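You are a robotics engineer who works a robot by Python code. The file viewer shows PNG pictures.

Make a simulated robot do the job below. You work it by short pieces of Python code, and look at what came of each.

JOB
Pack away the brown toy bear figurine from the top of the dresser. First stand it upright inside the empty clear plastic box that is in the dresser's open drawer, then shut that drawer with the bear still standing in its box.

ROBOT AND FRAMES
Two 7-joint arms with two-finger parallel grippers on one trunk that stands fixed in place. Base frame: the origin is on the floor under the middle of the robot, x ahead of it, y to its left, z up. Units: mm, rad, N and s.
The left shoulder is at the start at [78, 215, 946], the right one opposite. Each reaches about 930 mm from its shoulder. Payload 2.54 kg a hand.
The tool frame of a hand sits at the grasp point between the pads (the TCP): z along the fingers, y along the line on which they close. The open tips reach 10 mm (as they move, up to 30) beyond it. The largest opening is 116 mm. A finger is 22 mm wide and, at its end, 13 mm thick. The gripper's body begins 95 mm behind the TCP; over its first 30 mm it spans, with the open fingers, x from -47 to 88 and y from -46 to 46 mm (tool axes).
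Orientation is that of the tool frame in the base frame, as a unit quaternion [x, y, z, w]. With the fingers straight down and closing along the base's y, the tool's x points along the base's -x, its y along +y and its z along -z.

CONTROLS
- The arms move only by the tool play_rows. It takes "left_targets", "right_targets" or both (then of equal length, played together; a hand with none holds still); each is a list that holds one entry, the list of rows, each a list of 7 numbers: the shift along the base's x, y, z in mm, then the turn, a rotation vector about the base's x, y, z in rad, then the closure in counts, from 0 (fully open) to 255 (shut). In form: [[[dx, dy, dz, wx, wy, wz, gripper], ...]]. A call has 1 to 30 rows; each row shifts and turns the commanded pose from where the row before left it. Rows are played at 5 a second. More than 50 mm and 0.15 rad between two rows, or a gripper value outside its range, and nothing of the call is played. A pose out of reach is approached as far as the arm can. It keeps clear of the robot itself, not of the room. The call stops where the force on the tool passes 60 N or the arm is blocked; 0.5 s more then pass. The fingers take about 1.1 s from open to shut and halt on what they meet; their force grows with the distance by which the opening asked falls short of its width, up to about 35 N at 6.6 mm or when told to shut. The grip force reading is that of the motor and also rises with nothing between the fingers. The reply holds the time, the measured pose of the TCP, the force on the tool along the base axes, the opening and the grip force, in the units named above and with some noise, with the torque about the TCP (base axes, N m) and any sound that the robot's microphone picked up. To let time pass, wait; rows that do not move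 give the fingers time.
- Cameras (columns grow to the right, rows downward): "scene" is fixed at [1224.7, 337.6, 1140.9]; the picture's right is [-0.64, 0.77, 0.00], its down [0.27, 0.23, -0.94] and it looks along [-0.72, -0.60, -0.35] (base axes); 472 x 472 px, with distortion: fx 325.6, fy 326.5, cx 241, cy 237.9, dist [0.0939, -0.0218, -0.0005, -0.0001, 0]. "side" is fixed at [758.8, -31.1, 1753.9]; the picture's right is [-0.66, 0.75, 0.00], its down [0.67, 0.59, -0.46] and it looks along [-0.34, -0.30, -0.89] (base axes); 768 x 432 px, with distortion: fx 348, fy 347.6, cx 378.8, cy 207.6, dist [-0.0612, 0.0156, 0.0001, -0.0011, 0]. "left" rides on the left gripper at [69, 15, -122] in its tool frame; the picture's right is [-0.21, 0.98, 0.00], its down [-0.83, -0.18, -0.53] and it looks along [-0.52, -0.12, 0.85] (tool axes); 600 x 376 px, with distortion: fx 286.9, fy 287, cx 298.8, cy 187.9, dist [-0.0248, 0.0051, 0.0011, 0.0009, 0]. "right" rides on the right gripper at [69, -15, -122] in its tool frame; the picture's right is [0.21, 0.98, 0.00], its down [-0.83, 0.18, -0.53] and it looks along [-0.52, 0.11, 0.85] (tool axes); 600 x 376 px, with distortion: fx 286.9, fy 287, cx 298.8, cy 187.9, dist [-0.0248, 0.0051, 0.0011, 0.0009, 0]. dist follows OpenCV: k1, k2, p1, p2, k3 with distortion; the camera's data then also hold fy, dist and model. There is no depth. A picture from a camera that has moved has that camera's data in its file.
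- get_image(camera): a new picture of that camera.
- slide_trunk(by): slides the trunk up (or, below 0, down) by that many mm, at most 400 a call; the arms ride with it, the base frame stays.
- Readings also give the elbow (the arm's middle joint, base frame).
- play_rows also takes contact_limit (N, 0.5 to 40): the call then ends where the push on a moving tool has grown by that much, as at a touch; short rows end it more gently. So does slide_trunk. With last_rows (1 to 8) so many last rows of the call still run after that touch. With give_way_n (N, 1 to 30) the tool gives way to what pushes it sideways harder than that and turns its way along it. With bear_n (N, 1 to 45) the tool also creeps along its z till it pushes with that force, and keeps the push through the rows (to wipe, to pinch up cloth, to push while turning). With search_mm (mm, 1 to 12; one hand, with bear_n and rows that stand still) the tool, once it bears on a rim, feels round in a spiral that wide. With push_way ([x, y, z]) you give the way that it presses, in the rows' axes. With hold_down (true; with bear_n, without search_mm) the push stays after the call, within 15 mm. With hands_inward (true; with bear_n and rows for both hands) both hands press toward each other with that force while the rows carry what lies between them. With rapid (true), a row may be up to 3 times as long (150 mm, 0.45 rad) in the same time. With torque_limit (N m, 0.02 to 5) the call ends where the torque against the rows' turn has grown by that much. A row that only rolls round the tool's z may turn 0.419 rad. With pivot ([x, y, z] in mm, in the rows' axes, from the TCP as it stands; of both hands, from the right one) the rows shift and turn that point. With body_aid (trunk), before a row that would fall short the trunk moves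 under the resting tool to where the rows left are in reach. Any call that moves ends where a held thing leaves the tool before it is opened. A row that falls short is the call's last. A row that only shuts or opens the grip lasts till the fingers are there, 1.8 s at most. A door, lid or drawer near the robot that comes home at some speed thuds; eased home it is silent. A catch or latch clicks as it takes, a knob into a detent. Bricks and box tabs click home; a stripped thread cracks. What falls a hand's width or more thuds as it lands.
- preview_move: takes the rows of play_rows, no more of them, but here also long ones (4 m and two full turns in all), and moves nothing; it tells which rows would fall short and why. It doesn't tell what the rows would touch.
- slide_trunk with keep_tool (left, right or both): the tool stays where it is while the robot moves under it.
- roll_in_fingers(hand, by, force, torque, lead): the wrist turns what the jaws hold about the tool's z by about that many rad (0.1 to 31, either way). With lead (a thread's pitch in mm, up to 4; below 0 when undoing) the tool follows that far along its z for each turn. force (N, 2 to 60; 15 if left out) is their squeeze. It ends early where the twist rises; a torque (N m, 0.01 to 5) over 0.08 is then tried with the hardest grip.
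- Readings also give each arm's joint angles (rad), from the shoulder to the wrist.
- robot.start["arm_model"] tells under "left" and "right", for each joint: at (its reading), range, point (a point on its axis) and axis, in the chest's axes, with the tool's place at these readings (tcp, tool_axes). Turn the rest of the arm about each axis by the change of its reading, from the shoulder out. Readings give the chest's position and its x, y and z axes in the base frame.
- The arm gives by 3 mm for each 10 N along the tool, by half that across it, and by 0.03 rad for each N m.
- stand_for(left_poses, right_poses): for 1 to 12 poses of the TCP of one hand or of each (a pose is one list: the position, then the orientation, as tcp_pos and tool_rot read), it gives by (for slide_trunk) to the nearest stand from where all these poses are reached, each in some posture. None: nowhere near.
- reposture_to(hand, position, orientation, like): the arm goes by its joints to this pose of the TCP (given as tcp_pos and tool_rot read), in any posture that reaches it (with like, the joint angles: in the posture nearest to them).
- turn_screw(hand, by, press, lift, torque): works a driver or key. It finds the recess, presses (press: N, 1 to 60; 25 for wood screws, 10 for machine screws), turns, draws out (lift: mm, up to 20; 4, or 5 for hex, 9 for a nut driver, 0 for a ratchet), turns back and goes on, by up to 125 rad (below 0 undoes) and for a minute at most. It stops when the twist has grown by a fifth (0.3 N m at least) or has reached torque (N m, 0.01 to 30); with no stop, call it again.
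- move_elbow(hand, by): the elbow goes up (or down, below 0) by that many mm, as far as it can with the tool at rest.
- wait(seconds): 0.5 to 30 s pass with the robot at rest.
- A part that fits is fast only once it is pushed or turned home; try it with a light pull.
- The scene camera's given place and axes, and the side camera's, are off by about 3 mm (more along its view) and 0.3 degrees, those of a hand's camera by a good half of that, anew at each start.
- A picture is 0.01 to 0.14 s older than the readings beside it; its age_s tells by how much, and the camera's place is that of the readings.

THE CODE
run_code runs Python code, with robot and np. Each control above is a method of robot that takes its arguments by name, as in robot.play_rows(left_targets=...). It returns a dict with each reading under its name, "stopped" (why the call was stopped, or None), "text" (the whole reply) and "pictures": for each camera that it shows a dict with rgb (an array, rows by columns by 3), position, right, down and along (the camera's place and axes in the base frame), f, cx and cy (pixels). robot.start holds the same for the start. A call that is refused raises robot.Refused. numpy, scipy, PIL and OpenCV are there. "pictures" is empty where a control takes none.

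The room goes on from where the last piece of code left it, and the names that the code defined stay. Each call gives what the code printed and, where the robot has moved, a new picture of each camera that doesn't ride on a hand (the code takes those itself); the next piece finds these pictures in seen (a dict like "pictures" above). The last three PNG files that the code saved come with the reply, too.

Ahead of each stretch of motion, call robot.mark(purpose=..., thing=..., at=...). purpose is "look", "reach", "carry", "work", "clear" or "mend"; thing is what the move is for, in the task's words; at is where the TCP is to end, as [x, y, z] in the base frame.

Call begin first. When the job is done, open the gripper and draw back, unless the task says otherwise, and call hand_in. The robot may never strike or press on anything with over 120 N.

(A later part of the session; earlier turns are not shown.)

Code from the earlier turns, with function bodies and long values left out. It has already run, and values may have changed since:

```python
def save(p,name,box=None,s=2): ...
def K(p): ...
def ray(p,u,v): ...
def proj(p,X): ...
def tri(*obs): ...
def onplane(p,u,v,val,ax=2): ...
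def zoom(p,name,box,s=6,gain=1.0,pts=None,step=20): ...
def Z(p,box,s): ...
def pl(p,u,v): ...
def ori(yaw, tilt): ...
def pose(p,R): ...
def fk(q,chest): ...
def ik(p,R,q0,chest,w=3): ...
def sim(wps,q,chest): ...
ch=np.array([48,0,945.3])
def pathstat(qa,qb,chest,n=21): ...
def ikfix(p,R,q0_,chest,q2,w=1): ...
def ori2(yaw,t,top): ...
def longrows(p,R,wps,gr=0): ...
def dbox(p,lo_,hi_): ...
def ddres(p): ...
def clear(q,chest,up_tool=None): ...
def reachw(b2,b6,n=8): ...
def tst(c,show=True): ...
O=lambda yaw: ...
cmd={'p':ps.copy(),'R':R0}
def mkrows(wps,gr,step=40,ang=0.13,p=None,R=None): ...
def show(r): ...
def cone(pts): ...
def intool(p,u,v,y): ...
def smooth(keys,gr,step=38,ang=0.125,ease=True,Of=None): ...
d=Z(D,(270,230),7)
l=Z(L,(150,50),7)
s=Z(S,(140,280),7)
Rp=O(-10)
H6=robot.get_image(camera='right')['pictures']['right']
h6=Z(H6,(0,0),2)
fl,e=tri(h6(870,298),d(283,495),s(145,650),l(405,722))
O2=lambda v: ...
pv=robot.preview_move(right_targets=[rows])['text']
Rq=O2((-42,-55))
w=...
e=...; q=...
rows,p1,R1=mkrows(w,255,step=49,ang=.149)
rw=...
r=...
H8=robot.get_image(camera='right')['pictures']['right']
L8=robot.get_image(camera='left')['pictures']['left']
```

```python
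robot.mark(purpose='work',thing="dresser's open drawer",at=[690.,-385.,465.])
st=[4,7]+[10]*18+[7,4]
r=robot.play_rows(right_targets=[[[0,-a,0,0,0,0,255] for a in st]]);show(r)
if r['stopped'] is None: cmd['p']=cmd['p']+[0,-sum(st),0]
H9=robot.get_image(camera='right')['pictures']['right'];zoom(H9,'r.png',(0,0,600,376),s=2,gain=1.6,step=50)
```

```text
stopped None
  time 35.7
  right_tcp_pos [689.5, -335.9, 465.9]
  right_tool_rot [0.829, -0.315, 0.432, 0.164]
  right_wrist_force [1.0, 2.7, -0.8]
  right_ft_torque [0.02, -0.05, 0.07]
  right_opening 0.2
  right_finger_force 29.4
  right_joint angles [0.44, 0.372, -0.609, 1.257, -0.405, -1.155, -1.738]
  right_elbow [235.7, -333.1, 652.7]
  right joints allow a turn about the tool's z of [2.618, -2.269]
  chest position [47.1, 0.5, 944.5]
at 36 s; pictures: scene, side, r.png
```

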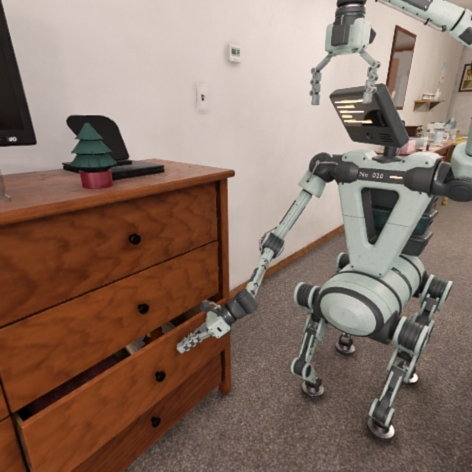

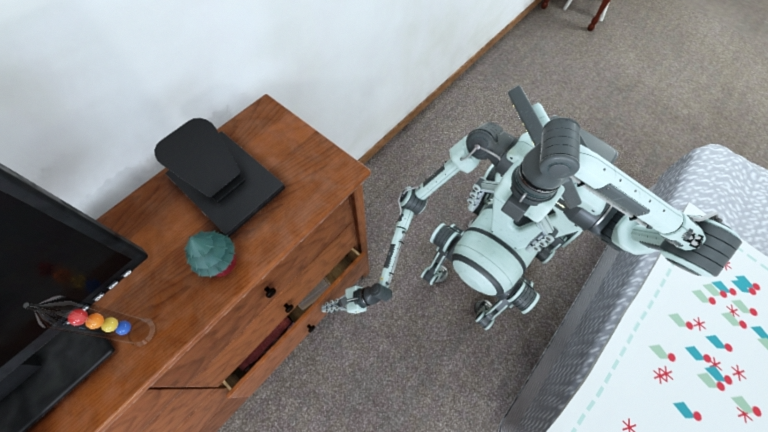

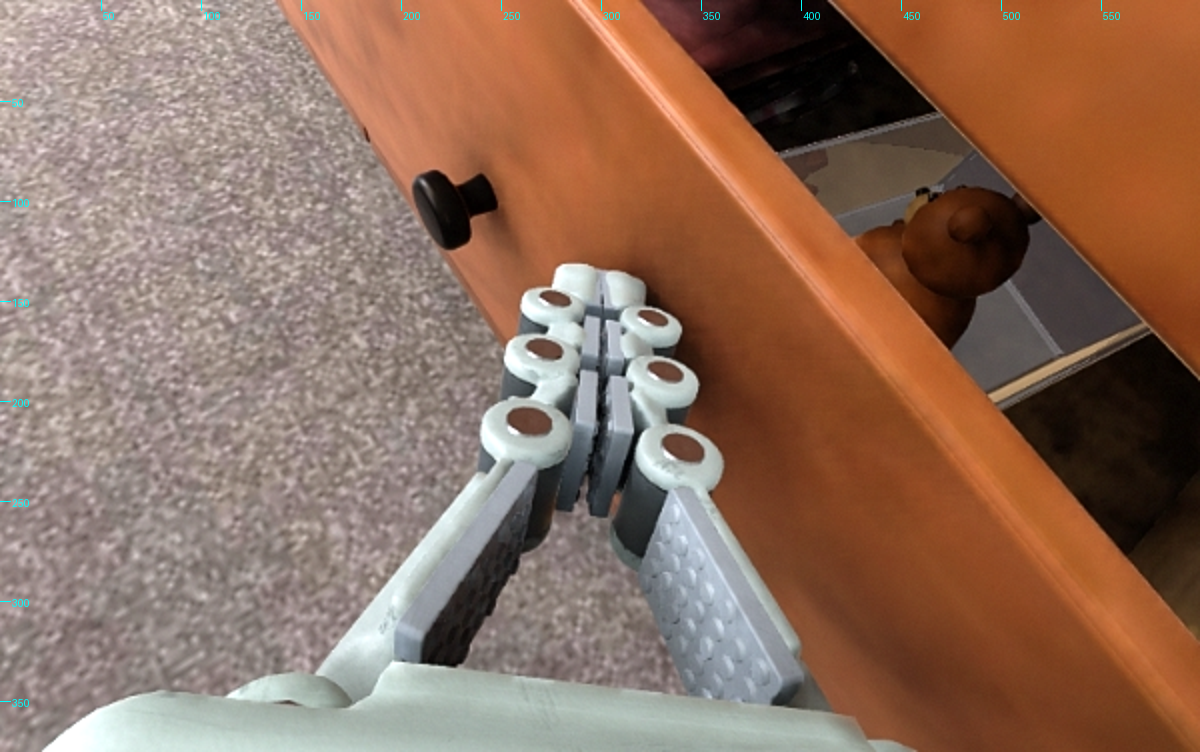

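```python
robot.mark(purpose='work',thing="dresser's open drawer",at=[690.,-385.,465.])
st=[4]+[5]*6+[4,3]+[2]*11
r=robot.play_rows(right_targets=[[[0,-a,0,0,0,0,255] for a in st]],contact_limit=12);show(r);print(r['text'][-250:])
H10=robot.get_image(camera='right')['pictures']['right'];zoom(H10,'r.png',(0,0,600,376),s=2,gain=1.3,step=50)
S10=robot.get_image(camera='scene')['pictures']['scene'];zoom(S10,'c.png',(0,230,260,472),s=4,gain=1.4)
L10=robot.get_image(camera='left')['pictures']['left'];zoom(L10,'b.png',(100,40,320,300),s=4,gain=1.4)
```

```text
stopped stopped in row 20 (right hand): the force on the tool changed by as much as was asked; the commanded pose now lies on the row's line, as far along as the tool got
  time 40.1
  right_tcp_pos [689.1, -386.1, 464.7]
  right_tool_rot [0.83, -0.317, 0.43, 0.161]
  right_wrist_force [0.2, 1.2, -0.6]
  right_ft_torque [0.04, 0.03, 0.0]
  right_opening 0.2
  right_finger_force 29.0
  right_joint angles [0.429, 0.454, -0.576, 1.251, -0.339, -1.079, -1.761]
  right_elbow [223.9, -361.3, 660.8]
  right joints allow a turn about the tool's z of [2.793, -2.269]
  chest position [47.0, 0.5, 944.5]
  heard thud
est axes: [[1.0, 0.0, -0.0001], [0.0, 1.0, -0.0001], [0.0001, 0.0001, 1.0]]
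heard: thud
stopped in row 20 (right hand): the force on the tool changed by as much as was asked; the commanded pose now lies on the row's line, as far along as the tool got
at 40 s; pictures: scene, side, r.png, c.png, b.png
```

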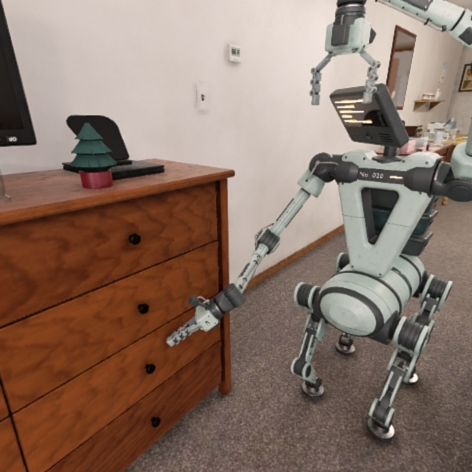

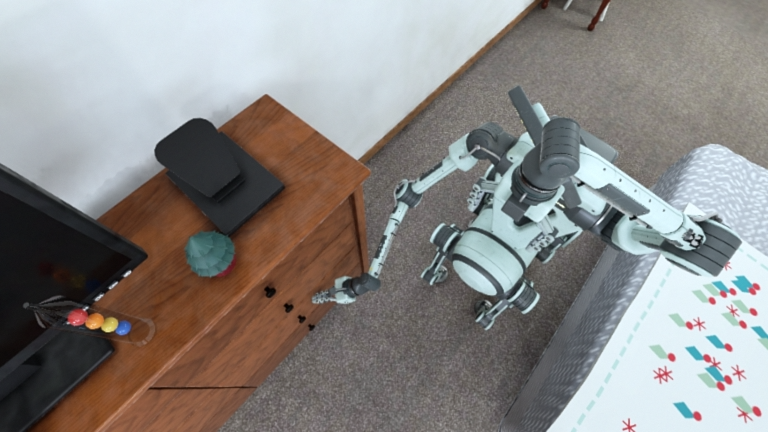

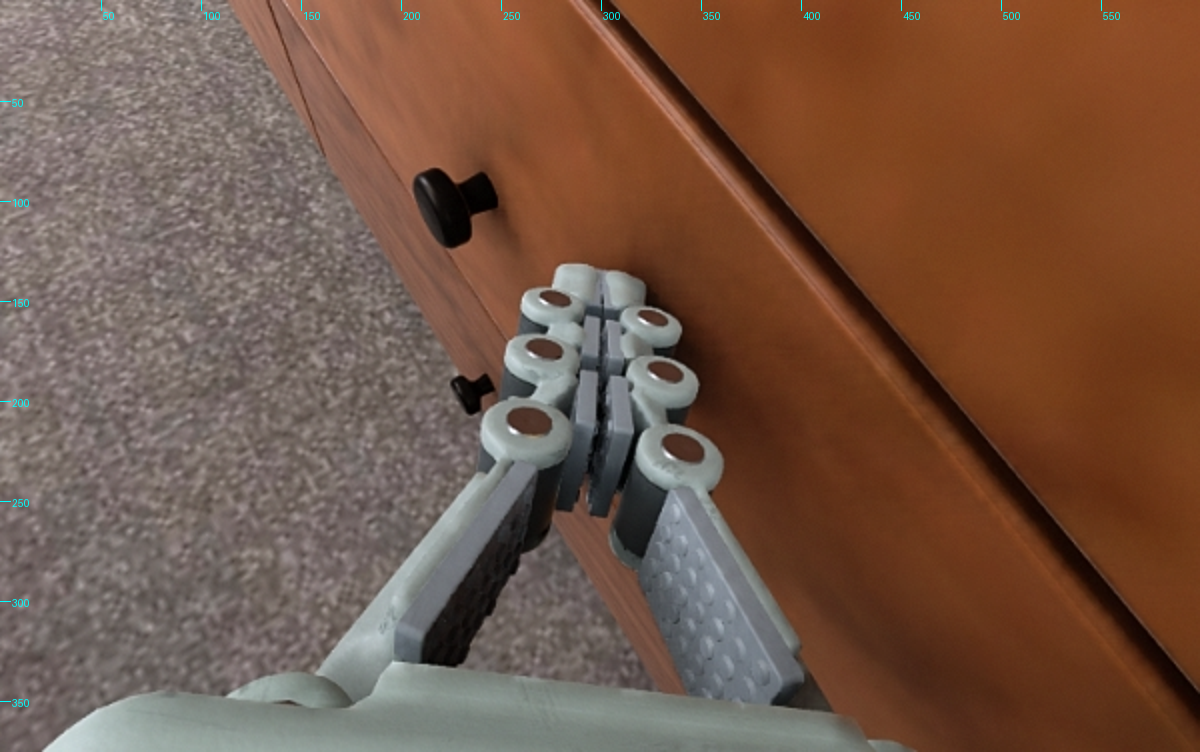

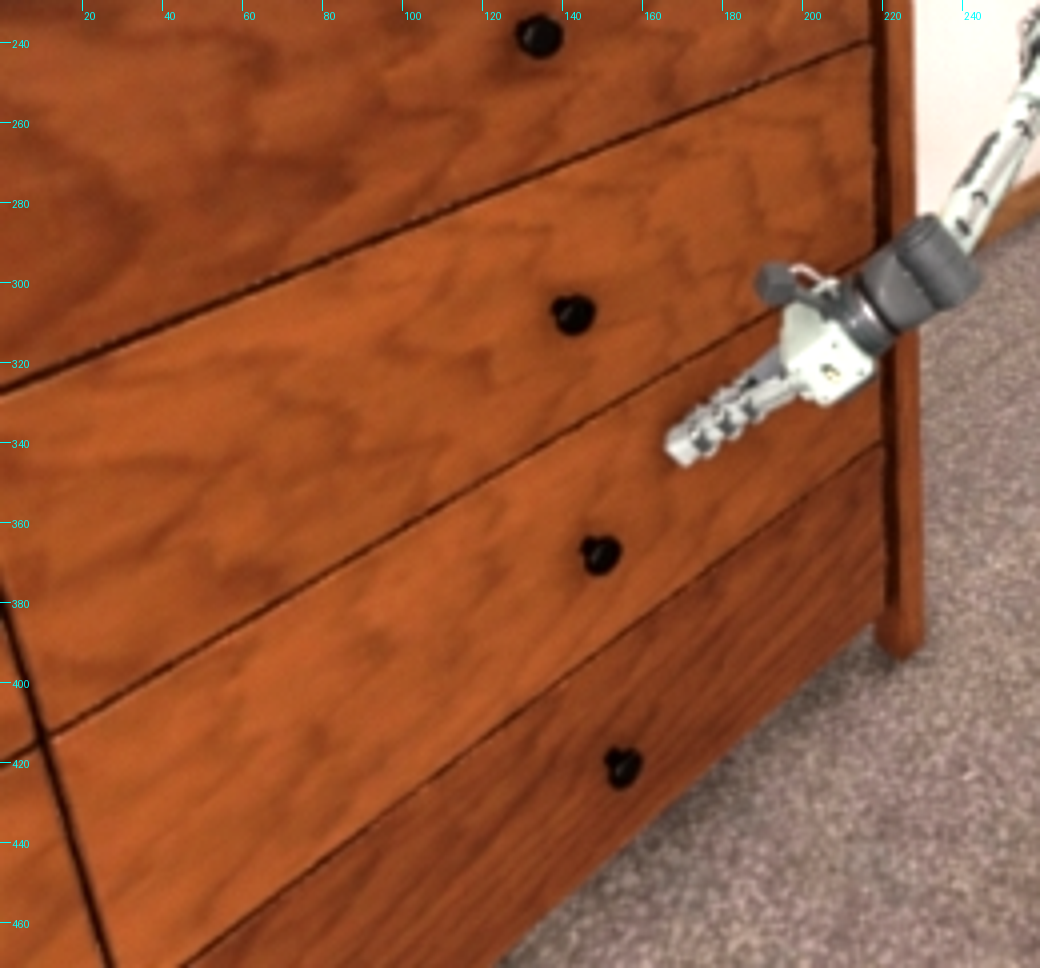

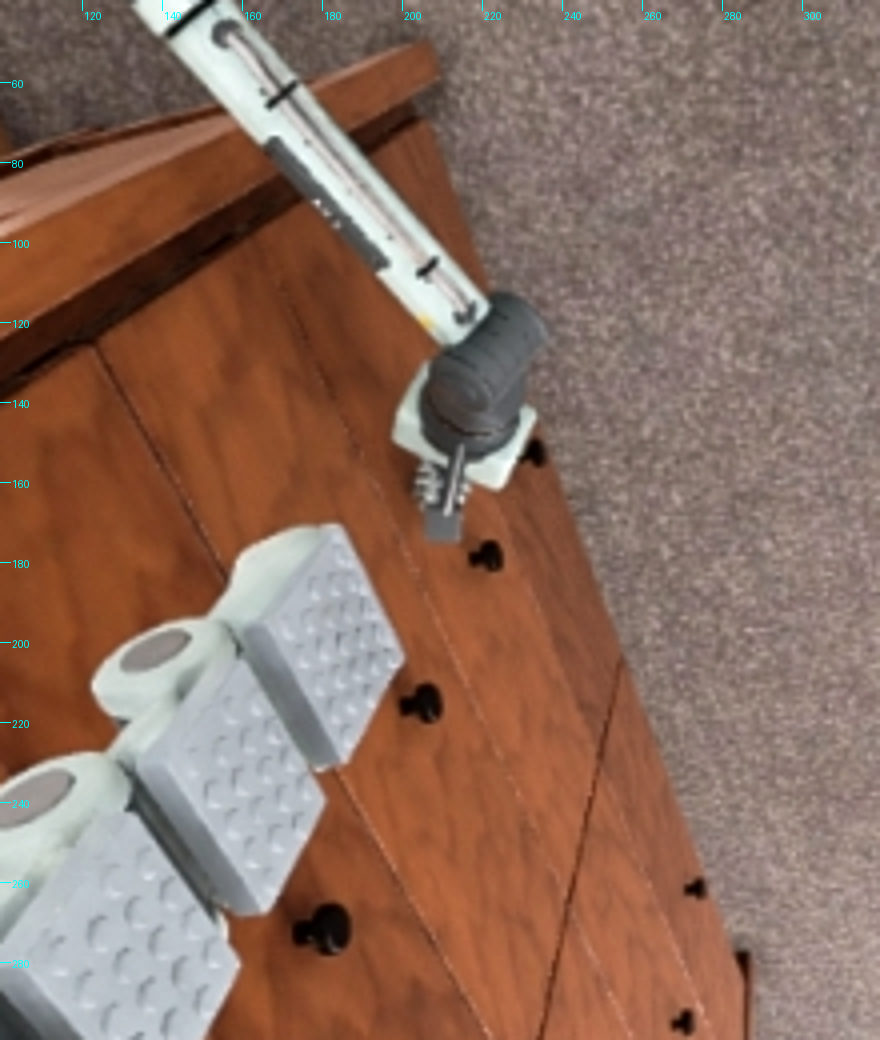

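```python
rows=[[-2,12,2,0,0,0,255],[-8,28,8,0,0,0,255],[-14,36,16,0,0,0,210],[-16,36,20,0,0,0,140],[-13,28,18,0,0,0,70],[-6,14,10,0,0,0,0]]
end=np.array(r['right_tcp_pos'])+np.array(rows)[:,:3].sum(0)
robot.mark(purpose='clear',thing="dresser's drawer",at=end.tolist())
r=robot.play_rows(right_targets=[rows]);show(r)
F={c:robot.get_image(camera=c)['pictures'][c] for c in('scene','side','left','right')}
def knob(p,X,rad):
    u,v=proj(p,X)[0];g_=np.asarray(p['rgb']).astype(float)[...,0]
    vv,uu=np.mgrid[:g_.shape[0],:g_.shape[1]];m=(uu-u)**2+(vv-v)**2<rad**2
    m&=g_<0.5*np.percentile(g_[m],75)
    return p,uu[m].mean(),vv[m].mean()
for zz in (832,620,409):
    X=[782,-393,zz];print(zz,tri(knob(F['scene'],X,10),knob(F['side'],X,8)))
zoom(F['right'],'r.png',(0,0,600,376),s=2,gain=1.3,step=50)
zoom(F['scene'],'c.png',(0,100,280,472),s=3,gain=1.3)
```

```text
stopped None
  time 41.8
  right_tcp_pos [630.3, -231.5, 537.8]
  right_tool_rot [0.827, -0.319, 0.432, 0.167]
  right_wrist_force [-0.3, -0.3, 0.6]
  right_ft_torque [-0.04, -0.02, -0.04]
  right_opening 106.5
  right_finger_force 0.0
  right_joint angles [0.379, 0.302, -0.682, 1.623, -0.475, -1.532, -1.794]
  right_elbow [216.5, -308.3, 636.7]
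  right joints allow a turn about the tool's z of [1.92, -2.443]
  chest position [47.0, 0.5, 944.5]
832 (array([ 784.9, -395.9,  832.6]), [0.1, 0.1])
620 (array([ 784.6, -395.3,  621.3]), [0.3, 0.3])
409 (array([ 785.1, -394.7,  411.2]), [0.6, 0.6])
at 42 s; pictures: scene, side, r.png, c.png
```

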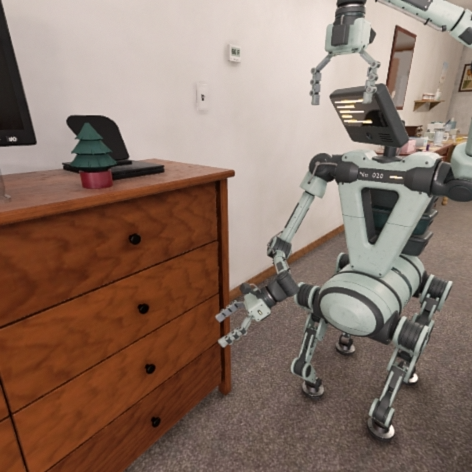

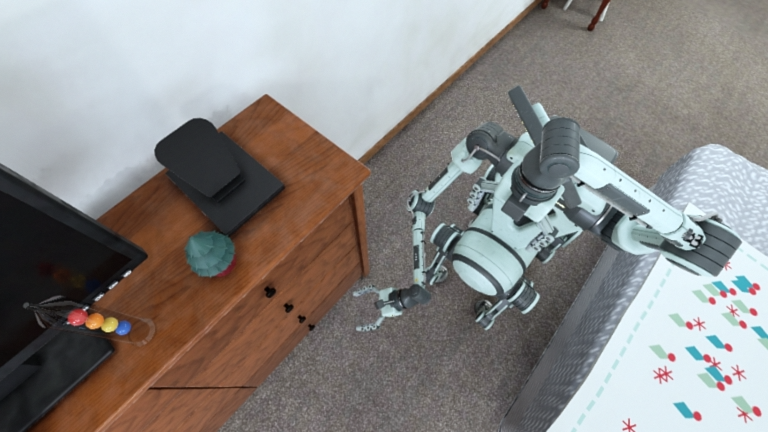

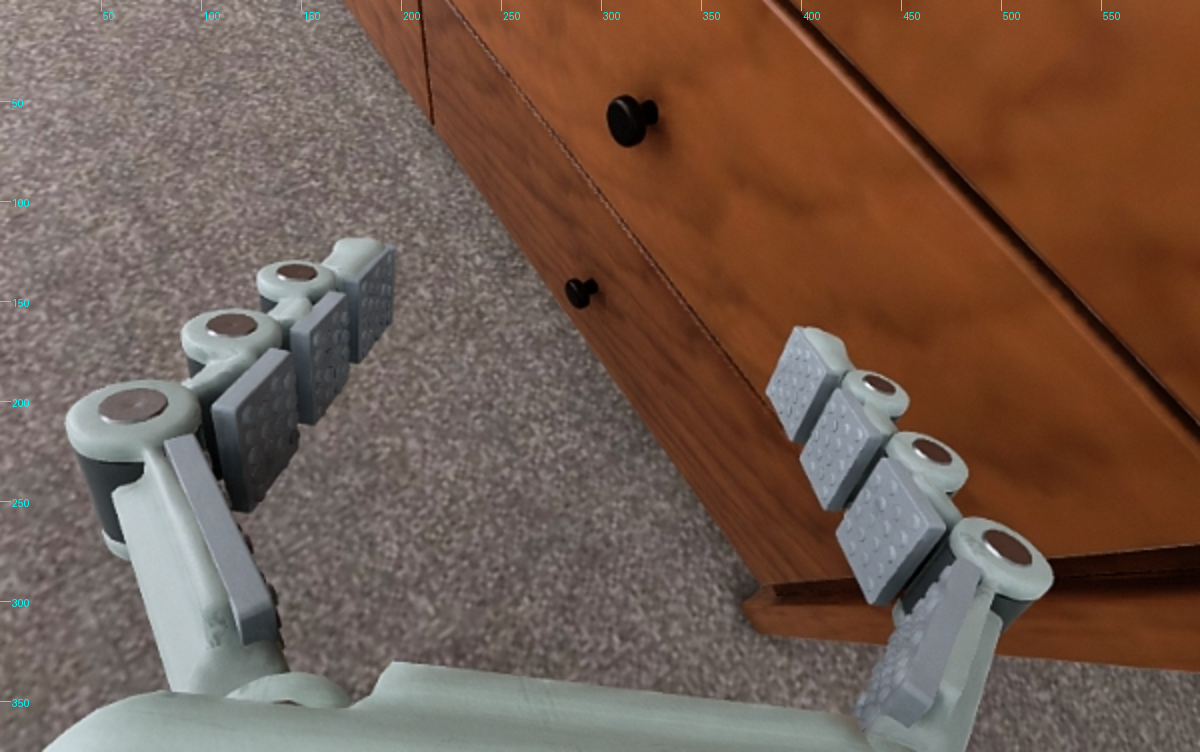

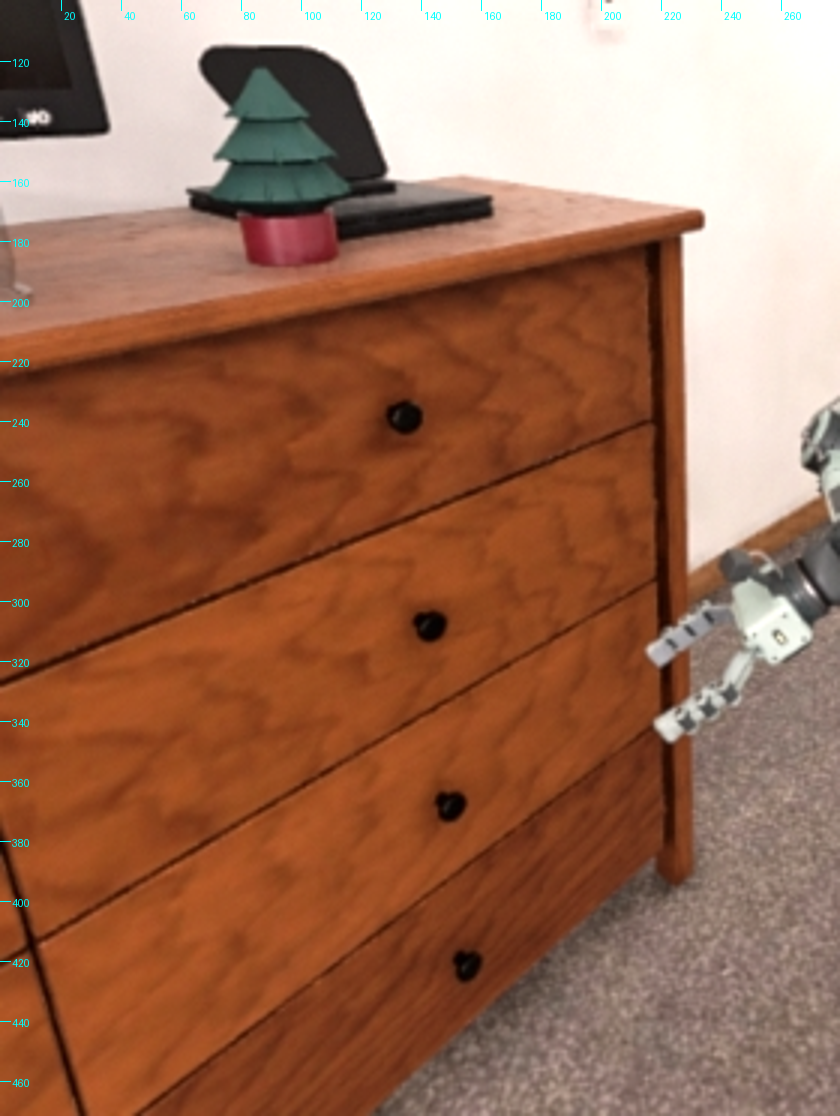

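Request:
hand_in()

```text
Handed in.
```

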